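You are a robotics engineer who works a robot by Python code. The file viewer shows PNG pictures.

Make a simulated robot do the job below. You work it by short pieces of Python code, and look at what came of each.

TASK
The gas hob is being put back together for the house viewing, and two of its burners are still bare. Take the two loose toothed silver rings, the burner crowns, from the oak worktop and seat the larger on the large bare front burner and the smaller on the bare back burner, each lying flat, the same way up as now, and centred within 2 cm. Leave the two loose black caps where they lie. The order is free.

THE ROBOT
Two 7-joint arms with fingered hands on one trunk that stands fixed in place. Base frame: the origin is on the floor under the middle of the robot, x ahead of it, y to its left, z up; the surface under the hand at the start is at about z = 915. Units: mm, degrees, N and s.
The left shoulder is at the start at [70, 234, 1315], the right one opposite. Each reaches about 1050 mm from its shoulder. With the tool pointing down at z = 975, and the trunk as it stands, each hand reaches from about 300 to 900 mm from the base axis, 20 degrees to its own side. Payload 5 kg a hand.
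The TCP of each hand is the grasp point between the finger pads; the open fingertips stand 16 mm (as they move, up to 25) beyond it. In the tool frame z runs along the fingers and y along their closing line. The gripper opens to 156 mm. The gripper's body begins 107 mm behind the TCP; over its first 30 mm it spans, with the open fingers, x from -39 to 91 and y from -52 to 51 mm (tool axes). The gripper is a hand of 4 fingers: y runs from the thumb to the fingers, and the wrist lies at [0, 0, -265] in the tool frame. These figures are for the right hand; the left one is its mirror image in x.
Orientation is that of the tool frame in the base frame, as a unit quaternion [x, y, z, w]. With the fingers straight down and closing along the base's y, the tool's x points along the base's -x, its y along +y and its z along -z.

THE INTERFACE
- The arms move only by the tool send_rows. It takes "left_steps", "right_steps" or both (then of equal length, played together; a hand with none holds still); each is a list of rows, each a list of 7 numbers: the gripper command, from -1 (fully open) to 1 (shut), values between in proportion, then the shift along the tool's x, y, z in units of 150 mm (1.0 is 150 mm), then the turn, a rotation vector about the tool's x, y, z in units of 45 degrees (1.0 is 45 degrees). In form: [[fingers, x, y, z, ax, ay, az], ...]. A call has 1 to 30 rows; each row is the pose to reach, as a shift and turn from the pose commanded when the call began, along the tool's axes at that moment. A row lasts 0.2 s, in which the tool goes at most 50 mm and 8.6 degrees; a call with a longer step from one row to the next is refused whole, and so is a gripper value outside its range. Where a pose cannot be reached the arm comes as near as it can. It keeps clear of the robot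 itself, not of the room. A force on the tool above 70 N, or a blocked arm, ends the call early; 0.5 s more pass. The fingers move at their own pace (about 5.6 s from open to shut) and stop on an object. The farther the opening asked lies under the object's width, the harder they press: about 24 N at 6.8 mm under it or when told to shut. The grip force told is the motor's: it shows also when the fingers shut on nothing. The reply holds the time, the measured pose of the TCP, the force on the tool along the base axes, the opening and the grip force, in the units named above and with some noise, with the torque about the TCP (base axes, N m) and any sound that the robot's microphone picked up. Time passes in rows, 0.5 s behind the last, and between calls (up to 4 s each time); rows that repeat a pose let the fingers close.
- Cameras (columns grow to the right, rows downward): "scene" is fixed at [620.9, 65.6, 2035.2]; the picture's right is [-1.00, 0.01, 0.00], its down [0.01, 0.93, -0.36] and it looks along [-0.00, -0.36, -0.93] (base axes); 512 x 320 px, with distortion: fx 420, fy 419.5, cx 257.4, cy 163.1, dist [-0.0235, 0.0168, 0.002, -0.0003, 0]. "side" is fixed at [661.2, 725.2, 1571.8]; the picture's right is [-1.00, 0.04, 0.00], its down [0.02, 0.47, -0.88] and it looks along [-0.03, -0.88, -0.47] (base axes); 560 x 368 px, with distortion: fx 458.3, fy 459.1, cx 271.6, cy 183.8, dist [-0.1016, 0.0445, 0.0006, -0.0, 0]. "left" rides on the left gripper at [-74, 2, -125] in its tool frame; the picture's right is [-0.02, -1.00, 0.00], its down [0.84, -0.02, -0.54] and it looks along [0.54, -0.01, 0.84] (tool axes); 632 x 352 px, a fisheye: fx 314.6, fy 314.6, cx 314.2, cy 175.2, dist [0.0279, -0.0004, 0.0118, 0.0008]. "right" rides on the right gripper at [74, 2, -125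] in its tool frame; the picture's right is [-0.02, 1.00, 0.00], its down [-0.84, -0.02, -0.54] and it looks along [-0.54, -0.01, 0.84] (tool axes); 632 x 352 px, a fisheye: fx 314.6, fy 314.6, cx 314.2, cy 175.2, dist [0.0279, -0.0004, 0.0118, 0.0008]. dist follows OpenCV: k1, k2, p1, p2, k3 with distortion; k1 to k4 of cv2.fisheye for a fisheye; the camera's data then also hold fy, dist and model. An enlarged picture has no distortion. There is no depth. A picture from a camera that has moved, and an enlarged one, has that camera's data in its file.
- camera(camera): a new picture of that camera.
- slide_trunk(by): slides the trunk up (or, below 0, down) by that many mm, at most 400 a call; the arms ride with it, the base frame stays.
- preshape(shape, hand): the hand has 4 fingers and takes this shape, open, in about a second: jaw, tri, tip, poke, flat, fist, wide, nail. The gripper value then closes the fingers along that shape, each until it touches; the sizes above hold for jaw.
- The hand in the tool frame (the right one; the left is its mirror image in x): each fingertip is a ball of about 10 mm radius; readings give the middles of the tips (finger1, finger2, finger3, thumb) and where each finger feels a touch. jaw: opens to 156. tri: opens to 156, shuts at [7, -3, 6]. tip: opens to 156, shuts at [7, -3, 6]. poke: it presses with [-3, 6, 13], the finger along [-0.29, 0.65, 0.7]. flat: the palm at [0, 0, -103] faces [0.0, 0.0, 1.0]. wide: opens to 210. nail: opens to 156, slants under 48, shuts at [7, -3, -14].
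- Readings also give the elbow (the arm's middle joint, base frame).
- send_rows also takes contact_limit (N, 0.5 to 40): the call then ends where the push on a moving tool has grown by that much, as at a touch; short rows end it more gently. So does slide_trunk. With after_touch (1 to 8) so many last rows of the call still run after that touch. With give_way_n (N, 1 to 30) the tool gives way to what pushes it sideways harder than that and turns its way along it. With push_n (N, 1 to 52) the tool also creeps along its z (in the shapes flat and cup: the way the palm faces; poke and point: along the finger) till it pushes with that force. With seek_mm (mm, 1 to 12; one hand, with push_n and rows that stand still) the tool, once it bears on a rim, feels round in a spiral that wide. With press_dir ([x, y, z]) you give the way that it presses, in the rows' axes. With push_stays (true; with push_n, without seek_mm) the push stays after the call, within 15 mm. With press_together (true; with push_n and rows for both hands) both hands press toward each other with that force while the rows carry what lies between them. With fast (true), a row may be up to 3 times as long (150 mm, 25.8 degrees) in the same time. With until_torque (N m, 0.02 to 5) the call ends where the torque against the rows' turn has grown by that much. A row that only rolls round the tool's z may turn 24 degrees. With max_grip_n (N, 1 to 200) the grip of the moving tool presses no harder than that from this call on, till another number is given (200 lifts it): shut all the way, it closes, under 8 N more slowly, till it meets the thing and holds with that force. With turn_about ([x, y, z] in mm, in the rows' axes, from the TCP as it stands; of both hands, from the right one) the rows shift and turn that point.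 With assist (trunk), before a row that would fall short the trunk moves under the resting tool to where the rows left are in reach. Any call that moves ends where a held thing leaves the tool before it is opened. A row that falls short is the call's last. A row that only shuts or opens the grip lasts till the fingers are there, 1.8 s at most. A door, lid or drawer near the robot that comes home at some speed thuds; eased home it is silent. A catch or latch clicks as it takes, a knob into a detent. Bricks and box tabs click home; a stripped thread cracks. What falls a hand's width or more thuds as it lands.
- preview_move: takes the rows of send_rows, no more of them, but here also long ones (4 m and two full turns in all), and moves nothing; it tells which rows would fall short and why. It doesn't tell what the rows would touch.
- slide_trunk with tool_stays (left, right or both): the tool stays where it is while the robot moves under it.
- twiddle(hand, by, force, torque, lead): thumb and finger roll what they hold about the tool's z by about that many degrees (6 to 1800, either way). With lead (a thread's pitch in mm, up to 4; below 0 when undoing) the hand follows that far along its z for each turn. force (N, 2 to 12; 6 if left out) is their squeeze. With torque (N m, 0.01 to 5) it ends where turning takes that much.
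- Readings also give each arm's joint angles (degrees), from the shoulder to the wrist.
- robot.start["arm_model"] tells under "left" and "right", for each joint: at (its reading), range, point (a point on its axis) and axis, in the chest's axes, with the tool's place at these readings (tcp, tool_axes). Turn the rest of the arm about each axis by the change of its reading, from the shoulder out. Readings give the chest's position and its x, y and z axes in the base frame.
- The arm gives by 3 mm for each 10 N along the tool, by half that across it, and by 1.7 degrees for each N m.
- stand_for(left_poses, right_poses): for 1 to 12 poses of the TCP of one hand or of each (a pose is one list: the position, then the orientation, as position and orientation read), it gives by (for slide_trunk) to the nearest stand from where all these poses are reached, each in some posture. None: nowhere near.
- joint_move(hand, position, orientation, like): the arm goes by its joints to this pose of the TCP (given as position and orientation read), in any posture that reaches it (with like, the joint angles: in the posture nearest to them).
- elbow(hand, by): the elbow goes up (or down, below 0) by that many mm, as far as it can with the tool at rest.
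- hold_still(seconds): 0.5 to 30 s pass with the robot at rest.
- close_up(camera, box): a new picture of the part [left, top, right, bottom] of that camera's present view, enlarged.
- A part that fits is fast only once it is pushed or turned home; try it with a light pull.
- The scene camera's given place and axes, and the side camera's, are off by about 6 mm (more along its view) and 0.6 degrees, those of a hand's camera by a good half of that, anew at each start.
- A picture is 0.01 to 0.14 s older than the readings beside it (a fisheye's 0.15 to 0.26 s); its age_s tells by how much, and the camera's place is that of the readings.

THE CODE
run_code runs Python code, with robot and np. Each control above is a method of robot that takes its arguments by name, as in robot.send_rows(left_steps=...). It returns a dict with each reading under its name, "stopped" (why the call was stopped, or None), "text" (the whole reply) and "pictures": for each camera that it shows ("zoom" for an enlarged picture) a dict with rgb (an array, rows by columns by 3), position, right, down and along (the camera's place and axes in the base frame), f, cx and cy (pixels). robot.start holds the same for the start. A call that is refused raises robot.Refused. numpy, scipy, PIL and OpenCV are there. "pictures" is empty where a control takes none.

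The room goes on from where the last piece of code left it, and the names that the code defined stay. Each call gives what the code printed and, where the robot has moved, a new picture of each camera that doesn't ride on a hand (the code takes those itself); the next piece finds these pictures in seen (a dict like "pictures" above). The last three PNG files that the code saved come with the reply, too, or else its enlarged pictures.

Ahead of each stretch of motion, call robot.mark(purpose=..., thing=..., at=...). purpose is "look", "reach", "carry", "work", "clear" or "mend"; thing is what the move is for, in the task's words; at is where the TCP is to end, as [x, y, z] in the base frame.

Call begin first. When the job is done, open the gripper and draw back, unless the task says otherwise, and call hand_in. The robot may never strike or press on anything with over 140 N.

Request:
begin()

```text
The code runs in /workdir/runs/start0.
time: 0.0
left_position: [502.2, 400.8, 1179.4]
left_orientation: [0.0, 1.0, 0.0, 0.0]
left_contact_force: [0.9, -0.4, -0.1]
left_moment: [-0.03, -0.01, 0.0]
left_finger_gap: 155.8
left_grip_force: 0.1
left_shape: jaw
left_fingertips: [[-21.9, 88.9, 4.6], [22.3, 87.2, 6.1], [21.7, -88.0, 5.6], [-22.5, -88.4, 6.2]]
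left_joint angles: [-11.5, 102.7, 21.2, 105.1, -75.5, 95.6, -70.5]
left_elbow: [116.0, 576.1, 1394.2]
right_position: [544.3, -501.7, 1127.1]
right_orientation: [0.0, 1.0, 0.0, 0.0]
right_contact_force: [-0.8, 0.7, -0.3]
right_moment: [-0.01, 0.0, 0.01]
right_finger_gap: 155.8
right_grip_force: 0.1
right_shape: jaw
right_fingertips: [[22.8, 86.7, 5.1], [-21.7, 87.0, 6.0], [-22.4, -87.0, 6.7], [22.4, -87.3, 6.3]]
right_joint angles: [-10.5, 111.6, 3.5, 91.6, -68.8, 82.2, 92.8]
right_elbow: [124.4, -560.7, 1437.4]
trunk travel left (down, up): [-700.0, 240.0]
chest position: [1.5, 0.5, 1314.3]
chest axes: [[1.0, 0.0002, -0.0001], [-0.0002, 1.0, 0.0], [0.0001, 0.0, 1.0]]
at 0 s; pictures: scene, side
```

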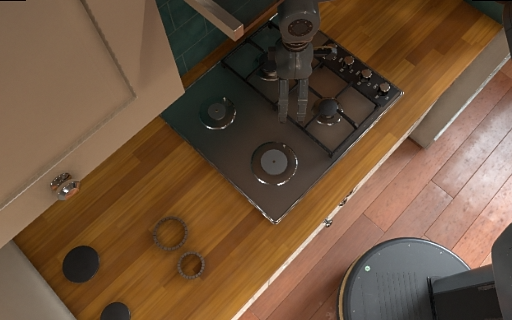

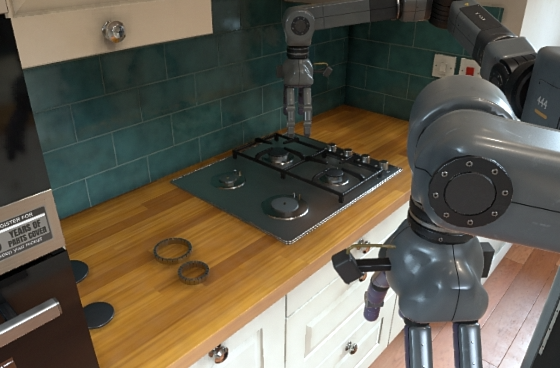

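```python
import numpy as np, cv2
from PIL import Image
print(robot.start.keys())
for k,v in robot.start['pictures'].items():
    print(k,{a:(b if a!='rgb' else b.shape) for a,b in v.items()})
print(robot.start['arm_model'])
Z={}
def cu(name,cam,box):
    r=robot.close_up(camera=cam,box=box)
    p=r['pictures']['zoom']; Z[name]=p
    Image.fromarray(p['rgb']).save(name+'.png')
    print(name,{a:(b if a!='rgb' else b.shape) for a,b in p.items()})
    return p
cu('s_rings','scene',[135,205,225,290])
cu('s_burn','scene',[185,85,315,195])
cu('d_rings','side',[140,225,225,295])
```

```text
dict_keys(['stopped', 'text', 'time', 'left_position', 'left_orientation', 'left_contact_force', 'left_moment', 'left_finger_gap', 'left_grip_force', 'left_shape', 'left_fingertips', 'left_joint angles', 'left_elbow', 'right_position', 'right_orientation', 'right_contact_force', 'right_moment', 'right_finger_gap', 'right_grip_force', 'right_shape', 'right_fingertips', 'right_joint angles', 'right_elbow', 'trunk travel left (down, up)', 'chest position', 'chest axes', 'pictures', 'arm_model'])
scene {'position': array([ 620.9,   65.6, 2035.2]), 'right': array([-0.9999,  0.0107,  0.    ]), 'down': array([ 0.01  ,  0.9328, -0.3602]), 'along': array([-0.0039, -0.3602, -0.9329]), 'f': 420.0, 'cx': 257.4, 'cy': 163.1, 'fy': 419.5, 'dist': array([-0.0235,  0.0168,  0.002 , -0.0003,  0.    ]), 'model': 'radial', 'age_s': 0.105, 'rgb': (320, 512, 3)}
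right {'position': array([ 470.2, -500.9, 1251.6]), 'right': array([0.0238, 0.9997, 0.0013]), 'down': array([ 0.8389, -0.0207,  0.5439]), 'along': array([ 0.5437, -0.0119, -0.8392]), 'f': 314.6, 'cx': 314.2, 'cy': 175.2, 'fy': 314.6, 'dist': array([ 0.0279, -0.0004,  0.0118,  0.0008]), 'model': 'fisheye', 'age_s': 0.206, 'rgb': (352, 632, 3)}
left {'position': array([ 575. ,  401.9, 1304.5]), 'right': array([ 2.440e-02, -9.997e-01,  1.000e-04]), 'down': array([-0.8377, -0.0203,  0.5457]), 'along': array([-0.5455, -0.0134, -0.838 ]), 'f': 314.6, 'cx': 314.2, 'cy': 175.2, 'fy': 314.6, 'dist': array([ 0.0279, -0.0004,  0.0118,  0.0008]), 'model': 'fisheye', 'age_s': 0.226, 'rgb': (352, 632, 3)}
side {'position': array([ 661.2,  725.2, 1571.8]), 'right': array([-0.9992,  0.0389,  0.    ]), 'down': array([ 0.0182,  0.4678, -0.8837]), 'along': array([-0.0343, -0.883 , -0.4681]), 'f': 458.3, 'cx': 271.6, 'cy': 183.8, 'fy': 459.1, 'dist': array([-0.1016,  0.0445,  0.0006, -0.    ,  0.    ]), 'model': 'radial', 'age_s': 0.095, 'rgb': (368, 560, 3)}
{'left': {'at': [-11.51, 102.66, 21.16, 105.13, -75.53, 95.59, -70.52], 'range': [[-66.0, 170.0], [-23.0, 147.0], [-147.0, 147.0], [2.0, 144.0], [-164.0, 164.0], [-115.0, 115.0], [-172.0, 172.0]], 'point': [[69.8, 157.0, 0.1], [69.8, 233.6, 0.1], [74.4, 336.5, 22.7], [117.5, 573.9, 80.8], [254.2, 559.4, 102.1], [501.4, 400.2, 130.2], [501.4, 400.2, 75.2]], 'axis': [[0.0, -1.0, 0.0], [0.9799, 0.0, -0.1994], [-0.0437, -0.9757, -0.2147], [0.1723, 0.2044, -0.9636], [-0.9385, 0.3311, -0.0976], [0.3326, 0.9431, 0.0001], [-0.0002, -0.0001, 1.0]], 'slides': [False, False, False, False, False, False, False], 'tcp': [501.4, 400.3, -134.4], 'tool_axes': [[-1.0, -0.0008, -0.0002], [-0.0008, 1.0, 0.0001], [0.0002, 0.0001, -1.0]]}, 'right': {'at': [-10.47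, 111.63, 3.48, 91.61, -68.77, 82.17, 92.81], 'range': [[-66.0, 170.0], [-23.0, 147.0], [-147.0, 147.0], [2.0, 144.0], [-164.0, 164.0], [-115.0, 115.0], [-172.0, 172.0]], 'point': [[69.8, -157.0, 0.1], [69.8, -233.6, 0.1], [76.9, -331.6, 38.3], [125.9, -559.5, 123.4], [262.9, -583.4, 116.7], [543.9, -501.7, 77.7], [543.9, -501.7, 22.7]], 'axis': [[0.0, -1.0, 0.0], [-0.9834, 0.0, 0.1816], [0.0669, -0.9296, 0.3625], [0.1089, 0.368, 0.9234], [0.9895, 0.0484, -0.136], [-0.0489, 0.9988, -0.0001], [0.0002, -0.0001, -1.0]], 'slides': [False, False, False, False, False, False, False], 'tcp': [544.0, -501.8, -187.0], 'tool_axes': [[-1.0, 0.0001, -0.0002], [0.0001, 1.0, -0.0001], [0.0002, -0.0001, -1.0]]}}
s_rings {'position': array([ 620.9,   65.6, 2035.2]), 'right': array([-0.9999,  0.0107,  0.    ]), 'down': array([ 0.01  ,  0.9328, -0.3602]), 'along': array([-0.0039, -0.3602, -0.9329]), 'f': 1576.2, 'cx': 546.8, 'cy': -157.5, 'age_s': 0.105, 'rgb': (320, 512, 3)}
s_burn {'position': array([ 620.9,   65.6, 2035.2]), 'right': array([-0.9999,  0.0107,  0.    ]), 'down': array([ 0.01  ,  0.9328, -0.3602]), 'along': array([-0.0039, -0.3602, -0.9329]), 'f': 1217.8, 'cx': 277.4, 'cy': 227.3, 'age_s': 0.105, 'rgb': (320, 512, 3)}
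d_rings {'position': array([ 661.2,  725.2, 1571.8]), 'right': array([-0.9992,  0.0389,  0.    ]), 'down': array([ 0.0182,  0.4678, -0.8837]), 'along': array([-0.0343, -0.883 , -0.4681]), 'f': 2370.7, 'cx': 745.6, 'cy': -213.0, 'age_s': 0.095, 'rgb': (369, 560, 3)}
at 0 s; pictures: s_rings.png, s_burn.png, d_rings.png
```

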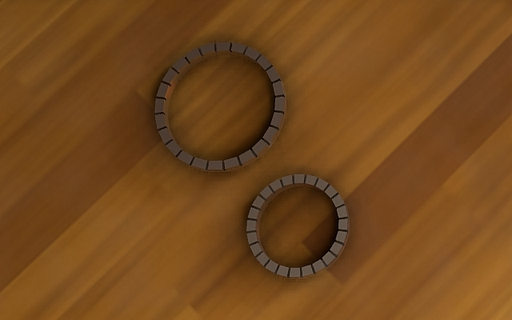

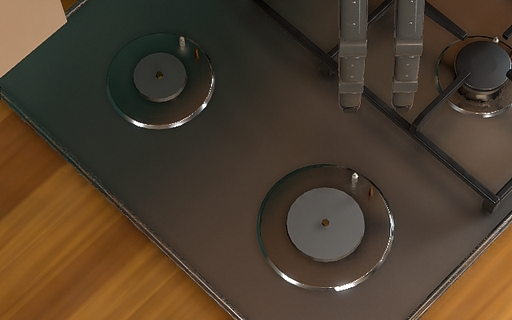

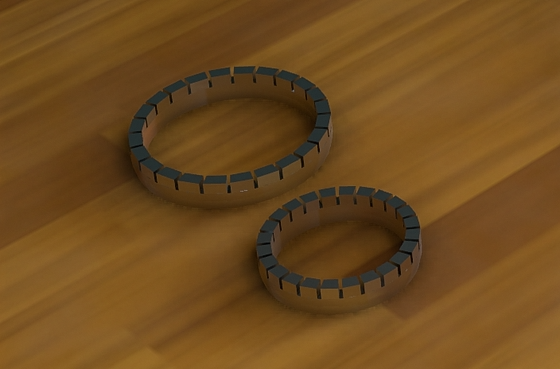

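```python
cu('d_bigb','side',[250,180,325,230])
cu('d_smallb','side',[198,157,268,203])
cu('d_hob','side',[220,120,410,220])
```

```text
d_bigb {'position': array([ 661.2,  725.2, 1571.8]), 'right': array([-0.9992,  0.0389,  0.    ]), 'down': array([ 0.0182,  0.4678, -0.8837]), 'along': array([-0.0343, -0.883 , -0.4681]), 'f': 3380.2, 'cx': 162.5, 'cy': 27.9, 'age_s': 0.095, 'rgb': (369, 560, 3)}
d_smallb {'position': array([ 661.2,  725.2, 1571.8]), 'right': array([-0.9992,  0.0389,  0.    ]), 'down': array([ 0.0182,  0.4678, -0.8837]), 'along': array([-0.0343, -0.883 , -0.4681]), 'f': 3654.3, 'cx': 588.8, 'cy': 214.8, 'age_s': 0.095, 'rgb': (369, 560, 3)}
d_hob {'position': array([ 661.2,  725.2, 1571.8]), 'right': array([-0.9992,  0.0389,  0.    ]), 'down': array([ 0.0182,  0.4678, -0.8837]), 'along': array([-0.0343, -0.883 , -0.4681]), 'f': 1338.7, 'cx': 151.1, 'cy': 225.2, 'age_s': 0.095, 'rgb': (369, 560, 3)}
at 0 s; pictures: d_bigb.png, d_smallb.png, d_hob.png
```

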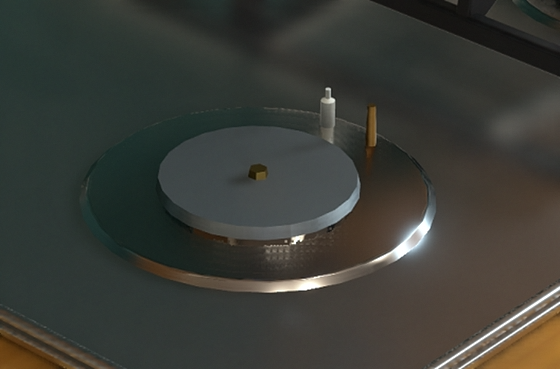

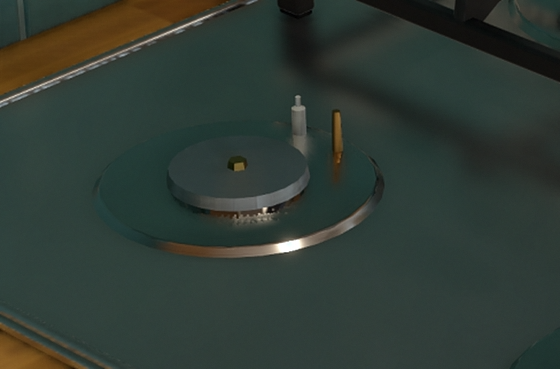

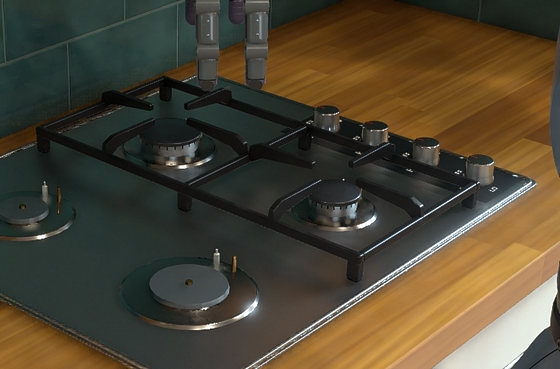

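```python
for c in ['right','left']:
    r=robot.camera(camera=c); p=r['pictures'][c]; Z[c+'0']=p
    Image.fromarray(p['rgb']).resize((1264,704),Image.LANCZOS).save(c+'0.png')
Image.fromarray(robot.start['pictures']['scene']['rgb']).resize((1536,960),Image.LANCZOS).save('scene0.png')
```

```text
at 0 s; pictures: right0.png, left0.png, scene0.png
```

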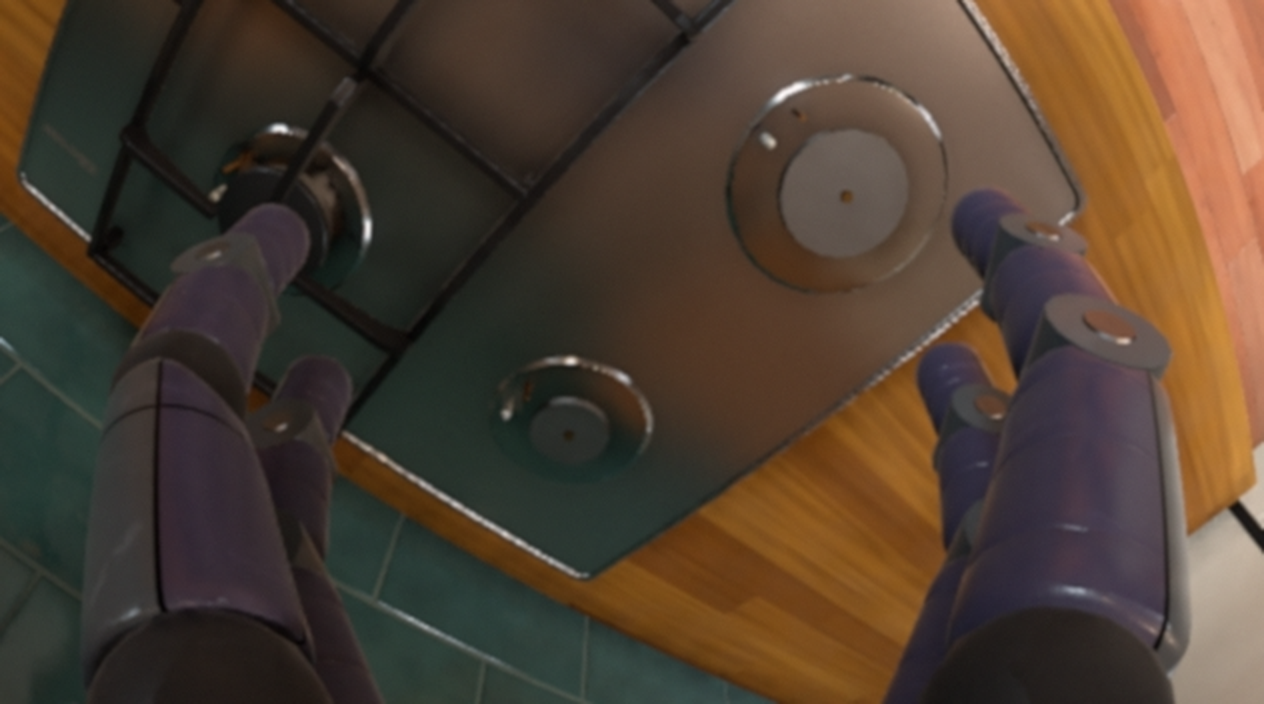

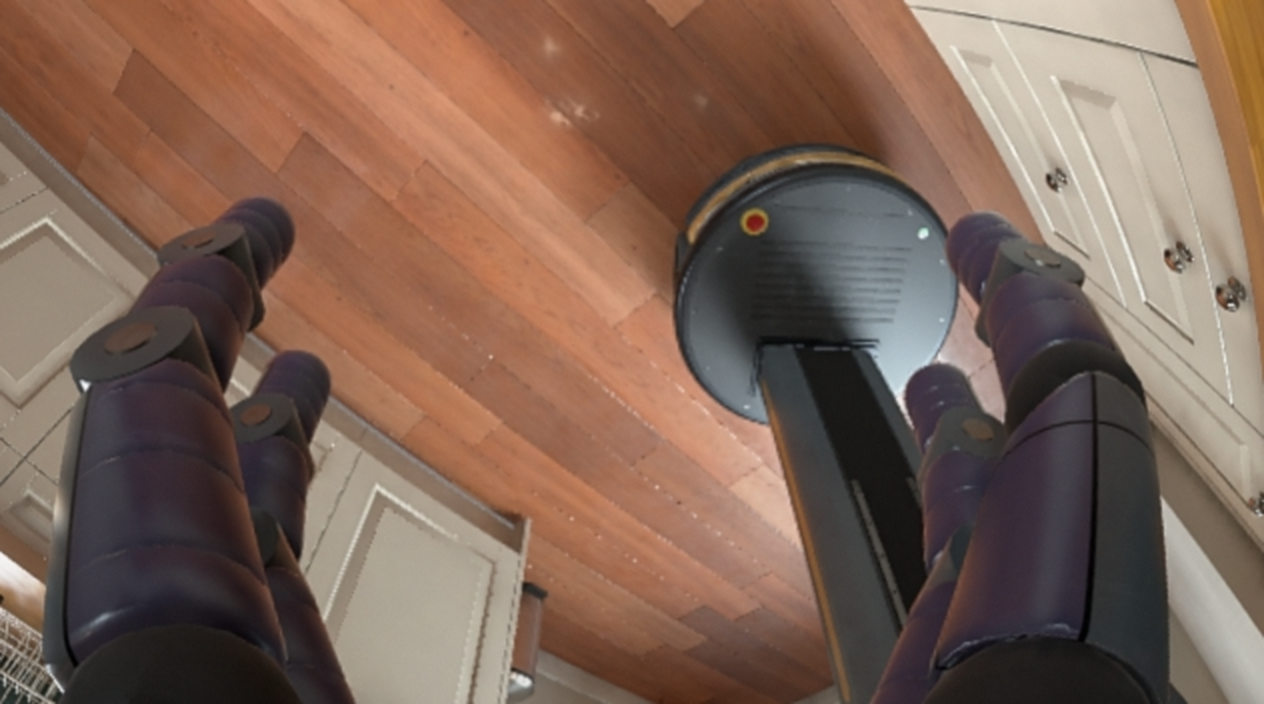

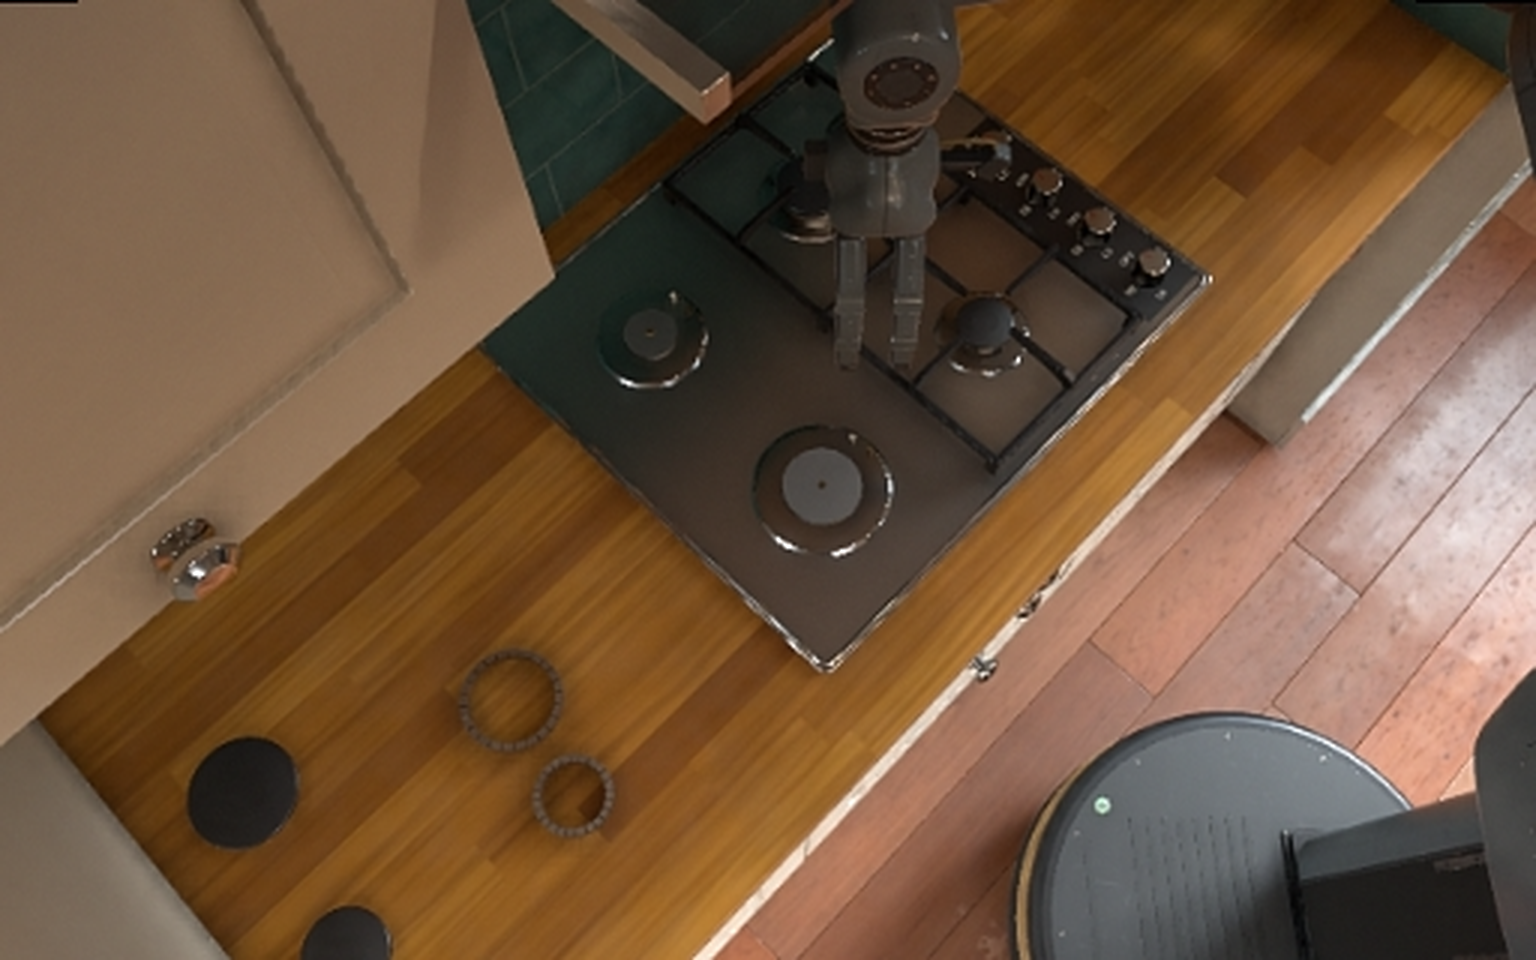

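```python
cu('s_bigb','scene',[234,137,314,187])
cu('s_smallb','scene',[178,87,258,137])
cu('r_bigb','right',[320,35,520,147])
cu('r_smallb','right',[215,168,355,246])
cu('s_bigr','scene',[135,211,205,255])
cu('s_smallr','scene',[156,243,226,287])
cu('d_bigr','side',[140,228,205,271])
cu('d_smallr','side',[161,250,226,293])
def montage(names,fn,s=2,cols=2):
    ims=[cv2.resize(Z[n]['rgb'],None,fx=s,fy=s,interpolation=cv2.INTER_CUBIC) for n in names]
    h=max(i.shape[0] for i in ims); w=max(i.shape[1] for i in ims)
    rows=(len(ims)+cols-1)//cols
    M=np.zeros((rows*h,cols*w,3),np.uint8)
    for k,i in enumerate(ims):
        M[(k//cols)*h:(k//cols)*h+i.shape[0],(k%cols)*w:(k%cols)*w+i.shape[1]]=i
    Image.fromarray(M).save(fn)
montage(['s_bigb','s_smallb'],'m1.png',s=2,cols=1)
montage(['r_bigb','r_smallb'],'m2.png',s=2,cols=1)
montage(['s_bigr','s_smallr','d_bigr','d_smallr'],'m3.png',s=1)
```

```text
s_bigb {'position': array([ 620.9,   65.6, 2035.2]), 'right': array([-0.9999,  0.0107,  0.    ]), 'down': array([ 0.01  ,  0.9328, -0.3602]), 'along': array([-0.0039, -0.3602, -0.9329]), 'f': 2682.2, 'cx': 149.9, 'cy': 167.0, 'age_s': 0.105, 'rgb': (320, 512, 3)}
s_smallb {'position': array([ 620.9,   65.6, 2035.2]), 'right': array([-0.9999,  0.0107,  0.    ]), 'down': array([ 0.01  ,  0.9328, -0.3602]), 'along': array([-0.0039, -0.3602, -0.9329]), 'f': 2673.4, 'cx': 507.3, 'cy': 486.5, 'age_s': 0.105, 'rgb': (320, 512, 3)}
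r_bigb {'position': array([ 470.2, -500.9, 1251.6]), 'right': array([0.0238, 0.9997, 0.0013]), 'down': array([ 0.8389, -0.0207,  0.5439]), 'along': array([ 0.5437, -0.0119, -0.8392]), 'f': 796.5, 'cx': -14.8, 'cy': 571.9, 'age_s': 0.206, 'rgb': (632, 632, 3)}
r_smallb {'position': array([ 470.2, -500.9, 1251.6]), 'right': array([0.0238, 0.9997, 0.0013]), 'down': array([ 0.8389, -0.0207,  0.5439]), 'along': array([ 0.5437, -0.0119, -0.8392]), 'f': 1365.4, 'cx': 451.2, 'cy': 170.9, 'age_s': 0.206, 'rgb': (632, 632, 3)}
s_bigr {'position': array([ 620.9,   65.6, 2035.2]), 'right': array([-0.9999,  0.0107,  0.    ]), 'down': array([ 0.01  ,  0.9328, -0.3602]), 'along': array([-0.0039, -0.3602, -0.9329]), 'f': 3049.0, 'cx': 891.1, 'cy': -348.3, 'age_s': 0.105, 'rgb': (320, 512, 3)}
s_smallr {'position': array([ 620.9,   65.6, 2035.2]), 'right': array([-0.9999,  0.0107,  0.    ]), 'down': array([ 0.01  ,  0.9328, -0.3602]), 'along': array([-0.0039, -0.3602, -0.9329]), 'f': 3043.3, 'cx': 737.4, 'cy': -579.7, 'age_s': 0.105, 'rgb': (320, 512, 3)}
d_bigr {'position': array([ 661.2,  725.2, 1571.8]), 'right': array([-0.9992,  0.0389,  0.    ]), 'down': array([ 0.0182,  0.4678, -0.8837]), 'along': array([-0.0343, -0.883 , -0.4681]), 'f': 3866.9, 'cx': 1123.2, 'cy': -373.6, 'age_s': 0.095, 'rgb': (369, 560, 3)}
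d_smallr {'position': array([ 661.2,  725.2, 1571.8]), 'right': array([-0.9992,  0.0389,  0.    ]), 'down': array([ 0.0182,  0.4678, -0.8837]), 'along': array([-0.0343, -0.883 , -0.4681]), 'f': 3851.7, 'cx': 942.0, 'cy': -557.0, 'age_s': 0.095, 'rgb': (369, 560, 3)}
at 0 s; pictures: d_smallr.png, m1.png, m3.png
```

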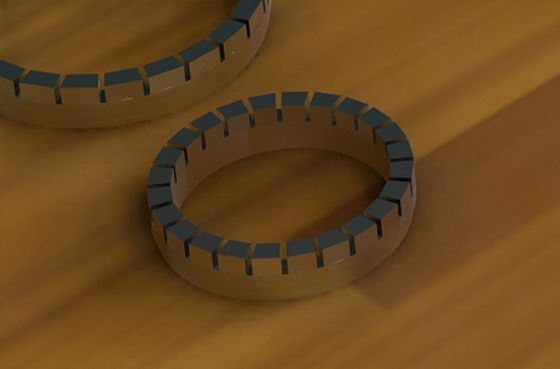

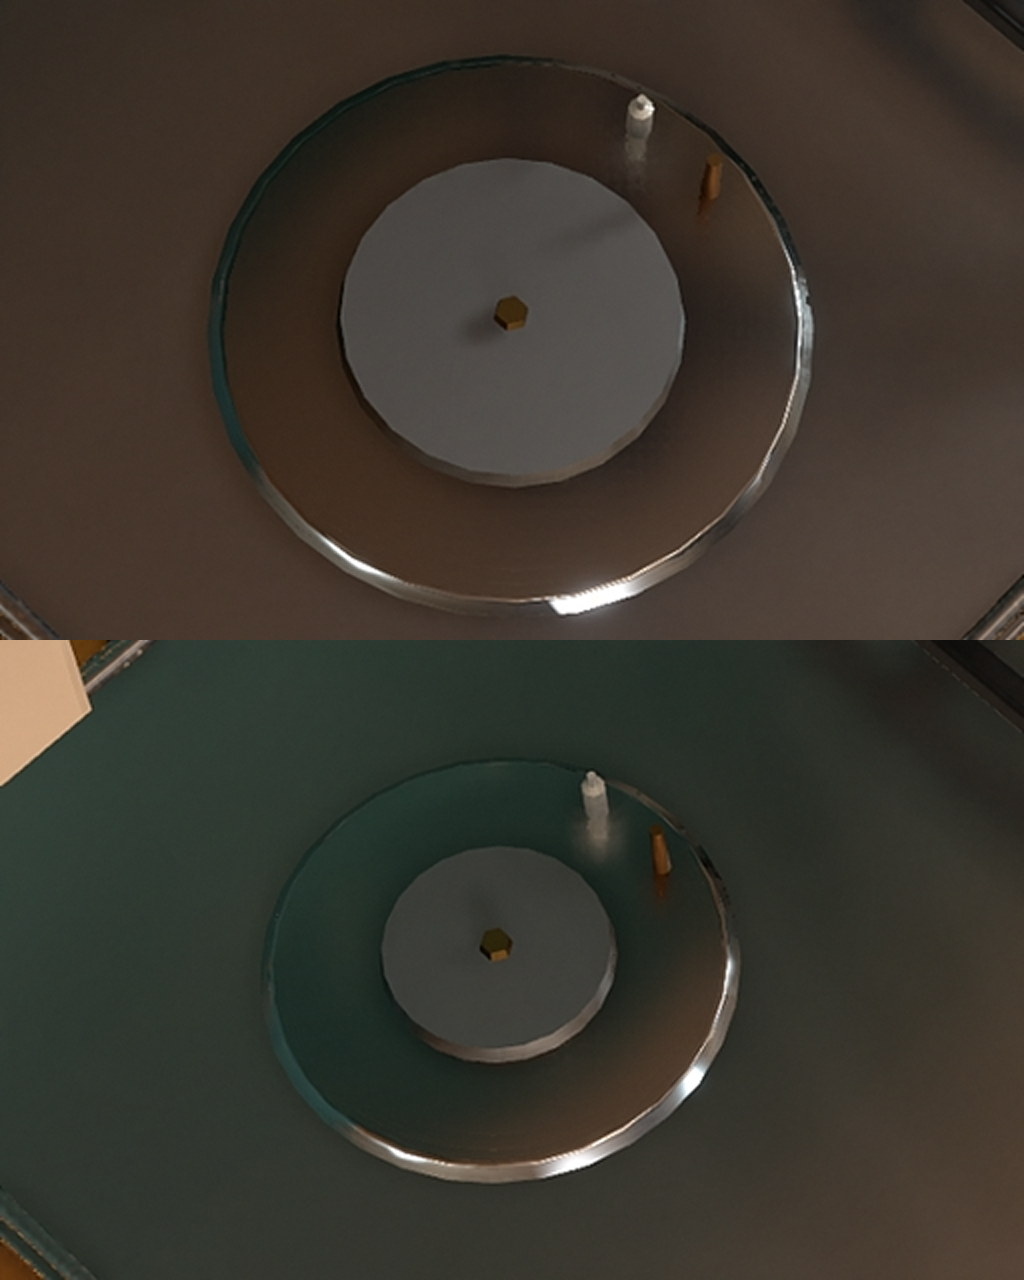

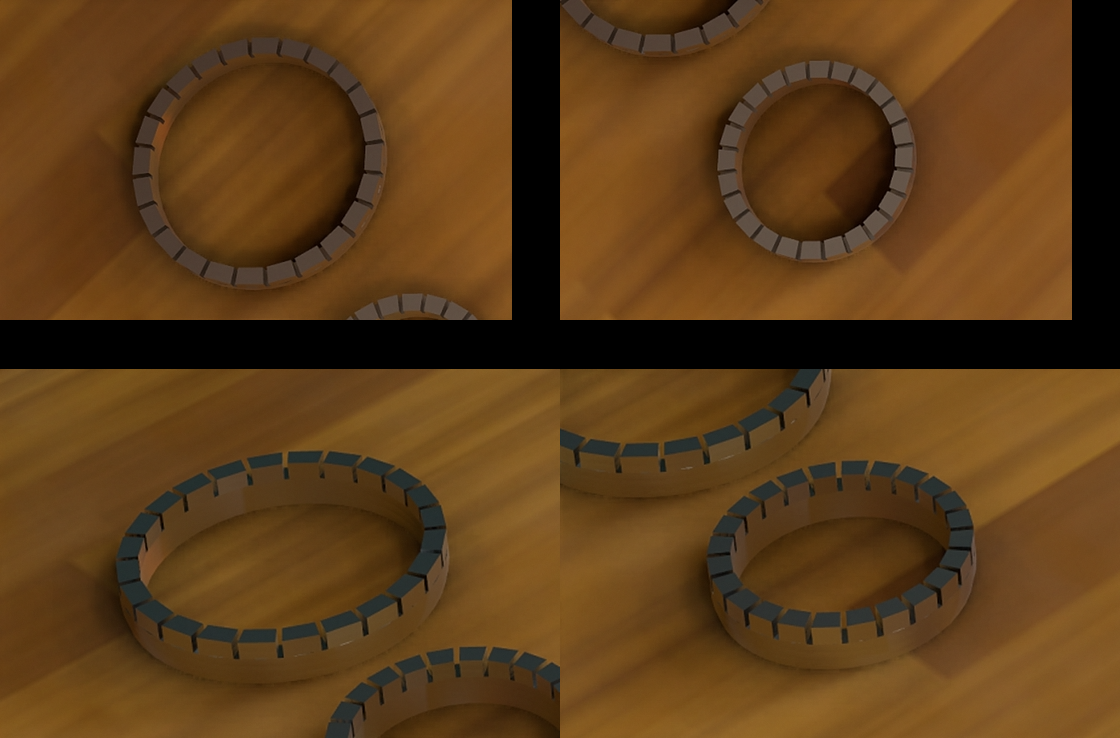

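View /workdir/runs/start0/r_bigb.png

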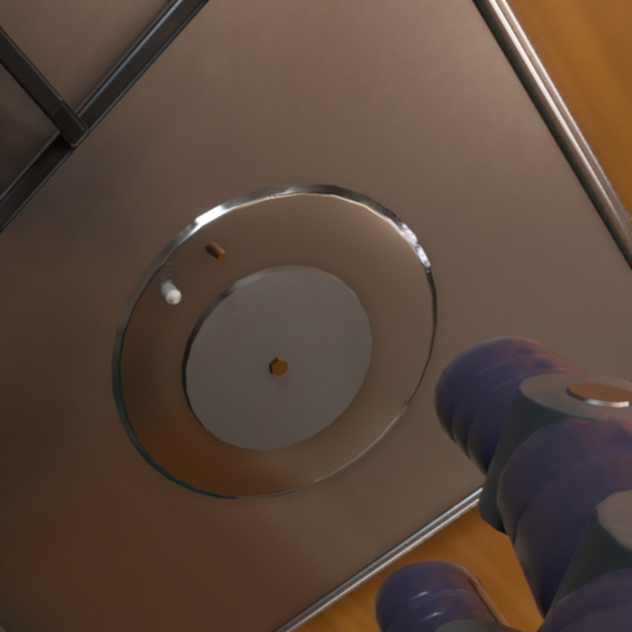

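View /workdir/runs/start0/r_smallb.png

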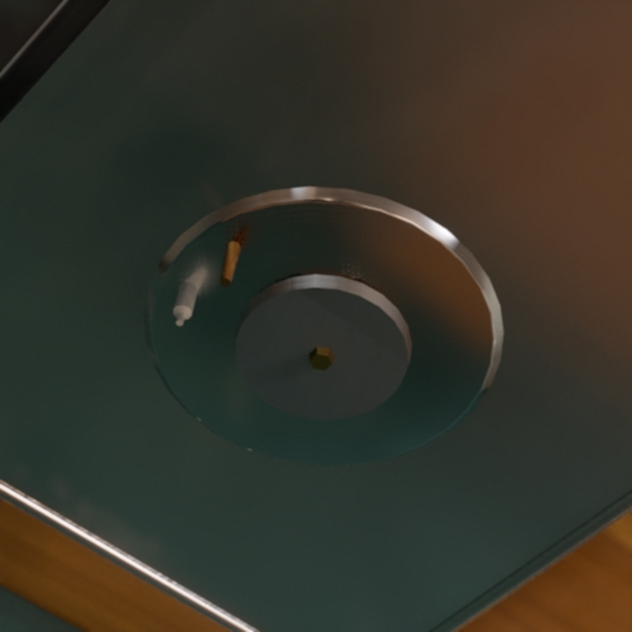

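```python
def ray(p,uv):
    u,v=uv
    x=(u-p['cx'])/p['f']; y=(v-p['cy'])/p.get('fy',p['f'])
    if 'dist' in p:
        K=np.array([[p['f'],0,p['cx']],[0,p['fy'],p['cy']],[0,0,1.]])
        pt=np.array([[[u,v]]],float)
        if p['model']=='fisheye': x,y=cv2.fisheye.undistortPoints(pt,K,np.array(p['dist']).reshape(4,1))[0,0]
        else: x,y=cv2.undistortPoints(pt,K,np.array(p['dist']))[0,0]
    d=x*np.array(p['right'])+y*np.array(p['down'])+np.array(p['along'])
    return np.array(p['position'],float),d/np.linalg.norm(d)
def onz(p,uv,z):
    o,d=ray(p,uv); return o+d*(z-o[2])/d[2]
def tri(obs):
    A=np.zeros((3,3));b=np.zeros(3);rs=[]
    for n,uv in obs:
        o,d=ray(Z[n] if isinstance(n,str) else n,uv); M=np.eye(3)-np.outer(d,d); A+=M;b+=M@o; rs.append((o,M))
    X=np.linalg.solve(A,b)
    return X.round(1),[round(float(np.linalg.norm(M@(X-o))),1) for o,M in rs]
def proj(p,X):
    X=np.atleast_2d(X)-p['position']
    C=np.stack([X@p['right'],X@p['down'],X@p['along']],1)
    if 'dist' in p:
        K=np.array([[p['f'],0,p['cx']],[0,p['fy'],p['cy']],[0,0,1.]])
        if p['model']=='fisheye': return cv2.fisheye.projectPoints(C.reshape(-1,1,3),np.zeros(3),np.zeros(3),K,np.array(p['dist']).reshape(4,1))[0][:,0]
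        return cv2.projectPoints(C,np.zeros(3),np.zeros(3),K,np.array(p['dist']))[0][:,0]
    return np.stack([p['cx']+p['f']*C[:,0]/C[:,2],p['cy']+p['f']*C[:,1]/C[:,2]],1)
F={'bigjet':[('s_bigb',(255.3,154.3)),('d_bigb',(258,168)),('r_bigb',(280,366))],
'smalljet':[('s_smallb',(247.3,149.3)),('d_smallb',(237,159.5)),('r_smallb',(320.5,361))],
'bigign':[('s_bigb',(320.5,49)),('d_bigb',(328,89)),('r_bigb',(175,298))],
'smallign':[('s_smallb',(295.3,67.3)),('d_smallb',(297.5,97)),('r_smallb',(179,323))],
'bigth':[('s_bigb',(356.8,81)),('d_bigb',(371.5,105)),('r_bigb',(221,256))],
'smallth':[('s_smallb',(327.8,95.3)),('d_smallb',(336,111)),('r_smallb',(226.5,282))],
'bigring':[('s_bigr',(258,161.5)),('d_bigr',(281,547-369))],
'smallring':[('s_smallr',(815.5-560,160)),('d_smallr',(840.5-560,543.5-369))]}
for k,o in F.items():
    print(k,tri(o),tri(o[:2]), tri([o[0],o[-1]]))
    print('   ',[onz(Z[n],uv,935 if 'ring' not in k else 930).round(1) for n,uv in o])
```

```text
bigjet (array([ 577.9, -375.2,  924.9]), [10.6, 5.0, 6.1]) (array([ 576.4, -365.6,  933.4]), [6.7, 6.7]) (array([ 576.3, -374.6,  920.1]), [8.1, 8.1])
    [array([ 569.8, -364.7,  935. ]), array([ 583.3, -363. ,  935. ]), array([ 578.7, -383.4,  935. ])]
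smalljet (array([ 743.9, -541. ,  926.9]), [10.8, 4.6, 7.9]) (array([ 741.5, -529.3,  933.1]), [6.2, 6.2]) (array([ 739.6, -539.7,  930.7]), [8.9, 8.9])
    [array([ 735.1, -528.1,  935. ]), array([ 747.5, -526.5,  935. ]), array([ 743.1, -546.7,  935. ])]
bigign (array([ 547.5, -423.5,  931.6]), [10.7, 5.1, 6.1]) (array([ 546.4, -412.9,  940.5]), [6.6, 6.6]) (array([ 545.8, -423.3,  925.1]), [8.1, 8.1])
    [array([ 539.4, -415. ,  935. ]), array([ 552.2, -422.8,  935. ]), array([ 550.7, -428.9,  935. ])]
smallign (array([ 721.4, -580.2,  934.8]), [10.7, 4.7, 8.1]) (array([ 719.3, -568.4,  940.3]), [6.2, 6.2]) (array([ 716.5, -577.9,  940.2]), [8.9, 8.9])
    [array([ 713.6, -571.3,  935. ]), array([ 726. , -580.2,  935. ]), array([ 727.3, -587.7,  935. ])]
bigth (array([ 532. , -407.7,  932.5]), [11.0, 5.3, 6.3]) (array([ 531.1, -396.6,  942.3]), [6.7, 6.7]) (array([ 530.2, -407.2,  924.3]), [8.2, 8.2])
    [array([ 523.8, -399.2,  935. ]), array([ 536.4, -409.4,  935. ]), array([ 535.7, -413.2,  935. ])]
smallth (array([ 705.9, -564.4,  935.8]), [10.7, 4.6, 7.9]) (array([ 703.8, -552.5,  941.8]), [6.2, 6.2]) (array([ 701.5, -562.6,  940.3]), [8.9, 8.9])
    [array([ 698.1, -556.1,  935. ]), array([ 710.5, -567.1,  935. ]), array([ 712.3, -571.8,  935. ])]
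bigring (array([ 855.5, -163.7,  930.7]), [6.1, 6.1]) (array([ 855.5, -163.7,  930.7]), [6.1, 6.1]) (array([ 855.5, -163.7,  930.7]), [6.1, 6.1])
    [array([ 849.5, -164.2,  930. ]), array([ 862. , -165.7,  930. ])]
smallring (array([796.7, -80.3, 931.5]), [6.1, 6.1]) (array([796.7, -80.3, 931.5]), [6.1, 6.1]) (array([796.7, -80.3, 931.5]), [6.1, 6.1])
    [array([790.8, -80.8, 930. ]), array([803.3, -83. , 930. ])]
at 0 s; pictures: none, as the robot has not moved
```

```python
cu('d_done1','side',[308,158,362,194])
cu('d_done2','side',[250,138,308,176])
cu('r_done','right',[95,55,205,155])
```

```text
d_done1 {'position': array([ 661.2,  725.2, 1571.8]), 'right': array([-0.9992,  0.0389,  0.    ]), 'down': array([ 0.0182,  0.4678, -0.8837]), 'along': array([-0.0343, -0.883 , -0.4681]), 'f': 4690.2, 'cx': -370.9, 'cy': 264.8, 'age_s': 0.095, 'rgb': (369, 560, 3)}
d_done2 {'position': array([ 661.2,  725.2, 1571.8]), 'right': array([-0.9992,  0.0389,  0.    ]), 'down': array([ 0.0182,  0.4678, -0.8837]), 'along': array([-0.0343, -0.883 , -0.4681]), 'f': 4413.3, 'cx': 208.5, 'cy': 442.4, 'age_s': 0.095, 'rgb': (369, 560, 3)}
r_done {'position': array([ 470.2, -500.9, 1251.6]), 'right': array([0.0238, 0.9997, 0.0013]), 'down': array([ 0.8389, -0.0207,  0.5439]), 'along': array([ 0.5437, -0.0119, -0.8392]), 'f': 1250.8, 'cx': 1083.3, 'cy': 654.5, 'age_s': 0.206, 'rgb': (632, 632, 3)}
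at 0 s; pictures: d_done1.png, d_done2.png, r_done.png
```

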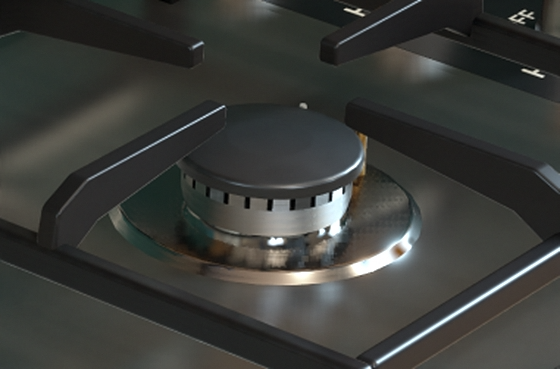

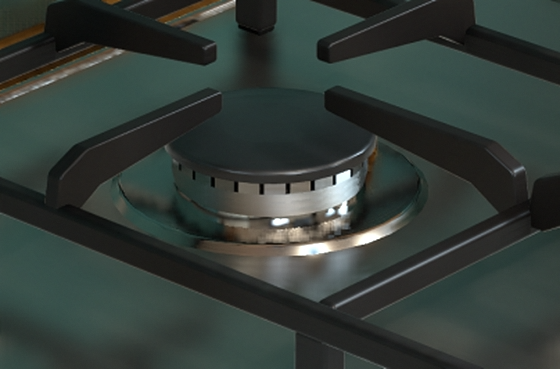

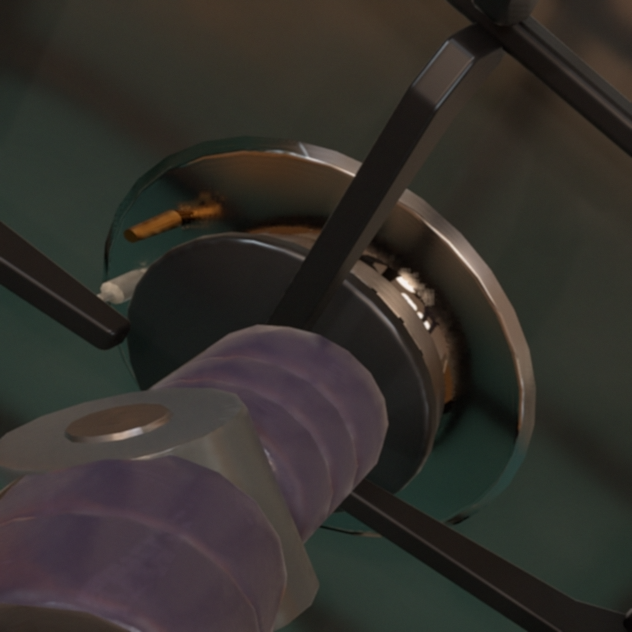

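```python
cu('s_tips','scene',[250,75,335,128])
cu('d_tips','side',[258,92,338,144])
cu('r_tips','right',[100,60,540,300])
r=robot.camera(camera='right'); print(r['text'])
print(tri([(robot.start['pictures']['scene'],(184.3,91.7)),(robot.start['pictures']['side'],(212,32))]))
S=robot.start['pictures']['scene']
for uv in [(548/3,232/3),(830/3,5/3),(826/3,672/3),(1213/3,278/3),(480/3,345/3),(700/3,950/3),(40/3,720/3),(228/3,955/3),(243/3,792/3),(346/3,950/3)]:
    print(uv,onz(S,uv,915).round())
```

```text
s_tips {'position': array([ 620.9,   65.6, 2035.2]), 'right': array([-0.9999,  0.0107,  0.    ]), 'down': array([ 0.01  ,  0.9328, -0.3602]), 'along': array([-0.0039, -0.3602, -0.9329]), 'f': 2520.3, 'cx': 44.6, 'cy': 530.9, 'age_s': 0.105, 'rgb': (320, 512, 3)}
d_tips {'position': array([ 661.2,  725.2, 1571.8]), 'right': array([-0.9992,  0.0389,  0.    ]), 'down': array([ 0.0182,  0.4678, -0.8837]), 'along': array([-0.0343, -0.883 , -0.4681]), 'f': 3188.2, 'cx': 94.7, 'cy': 643.6, 'age_s': 0.095, 'rgb': (369, 560, 3)}
r_tips {'position': array([ 470.2, -500.9, 1251.6]), 'right': array([0.0238, 0.9997, 0.0013]), 'down': array([ 0.8389, -0.0207,  0.5439]), 'along': array([ 0.5437, -0.0119, -0.8392]), 'f': 361.2, 'cx': 304.4, 'cy': 308.1, 'age_s': 0.206, 'rgb': (632, 632, 3)}
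taken
(array([ 748. , -314.5, 1400. ]), [4.0, 4.0])
(182.66666666666666, 77.33333333333333) [ 846. -656.  915.]
(276.6666666666667, 1.6666666666666667) [ 545. -952.  915.]
(275.3333333333333, 224.0) [ 570. -190.  915.]
(404.3333333333333, 92.66666666666667) [ 162. -595.  915.]
(160.0, 115.0) [ 906. -525.  915.]
(233.33333333333334, 316.6666666666667) [681.  45. 915.]
(13.333333333333334, 240.0) [1274. -153.  915.]
(76.0, 318.3333333333333) [1076.   46.  915.]
(81.0, 264.0) [1082.  -88.  915.]
(115.33333333333333, 316.6666666666667) [977.  43. 915.]
at 0 s; pictures: s_tips.png, d_tips.png, r_tips.png
```

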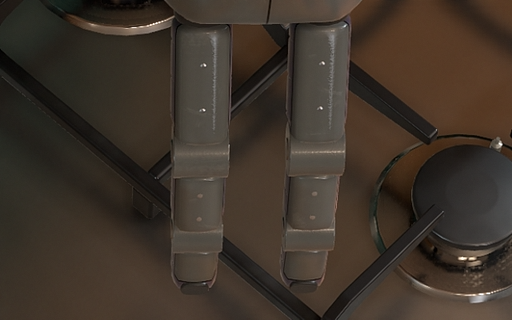

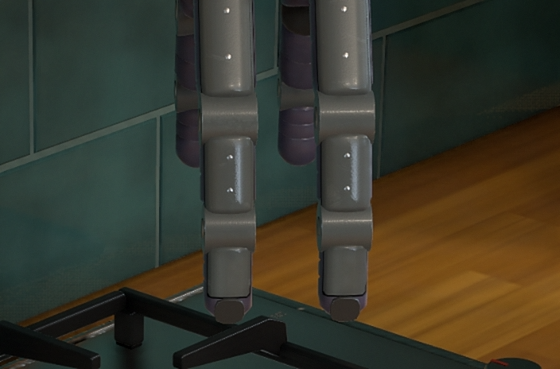

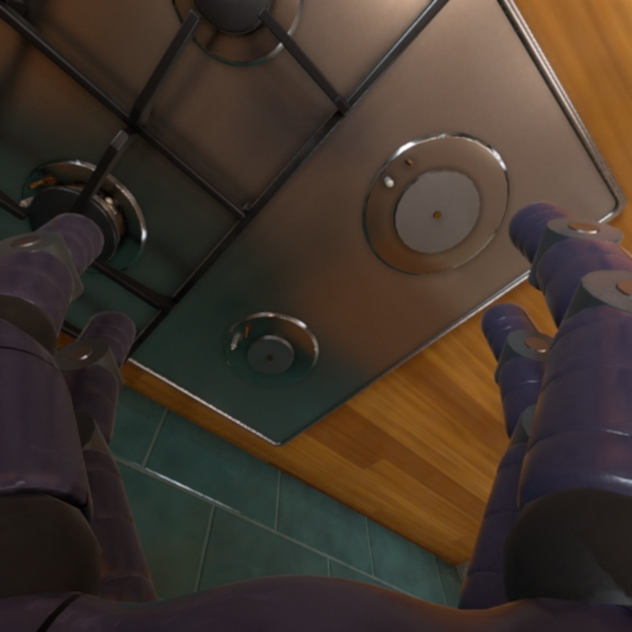

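```python
from scipy.spatial.transform import Rotation as Rot
P0=np.array([544.3,-501.7,1127.2]); R0=Rot.from_quat([0,1,0,0]).as_matrix()
tips=np.array([[22,87.5,6],[-22,87.5,6],[-22,-87.5,6],[22,-87.5,6.]])
TW=P0+tips@R0.T
def draw(p,pts=(),circles=(),balls=(),s=2,gain=1.0):
    im=cv2.resize(np.clip(p['rgb']*gain,0,255).astype(np.uint8),None,fx=s,fy=s,interpolation=cv2.INTER_CUBIC)
    def pl(X,col):
        uv=(proj(p,X)+0.5)*s-0.5
        cv2.polylines(im,[np.round(uv*16).astype(np.int32)],True,col,1,cv2.LINE_AA,4)
    t=np.linspace(0,2*np.pi,90)
    for c,r in circles:
        pl(np.array(c)+np.stack([r*np.cos(t),r*np.sin(t),0*t],1),(0,255,0))
    for c,r in balls:
        d=np.array(c)-p['position']; d/=np.linalg.norm(d); a=np.cross(d,[0.3,0.5,0.1]); a/=np.linalg.norm(a); b=np.cross(d,a)
        pl(np.array(c)+r*np.outer(np.cos(t),a)+r*np.outer(np.sin(t),b),(255,255,0))
    for c in pts:
        uv=(proj(p,np.array(c,float))[0]+0.5)*s-0.5
        cv2.drawMarker(im,tuple(np.round(uv).astype(int)),(255,0,0),cv2.MARKER_CROSS,10,1)
    return im
for n in ['s_tips','d_tips','r_tips']:
    Image.fromarray(draw(Z[n],balls=[(c,10) for c in TW],gain=1.4)).save('o_'+n+'.png')
    print(n,proj(Z[n],TW).round(1))
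```

```text
s_tips [[ 274.2  237.8]
 [ 166.1  238.8]
 [ 154.8 -122.2]
 [ 256.6 -123.1]]
d_tips [[341.2 285.2]
 [226.6 286.9]
 [196.  137.1]
 [297.8 135.8]]
r_tips [[536.2 231.5]
 [504.  325.9]
 [113.2 333.7]
 [ 77.5 242. ]]
at 0 s; pictures: o_s_tips.png, o_d_tips.png, o_r_tips.png
```

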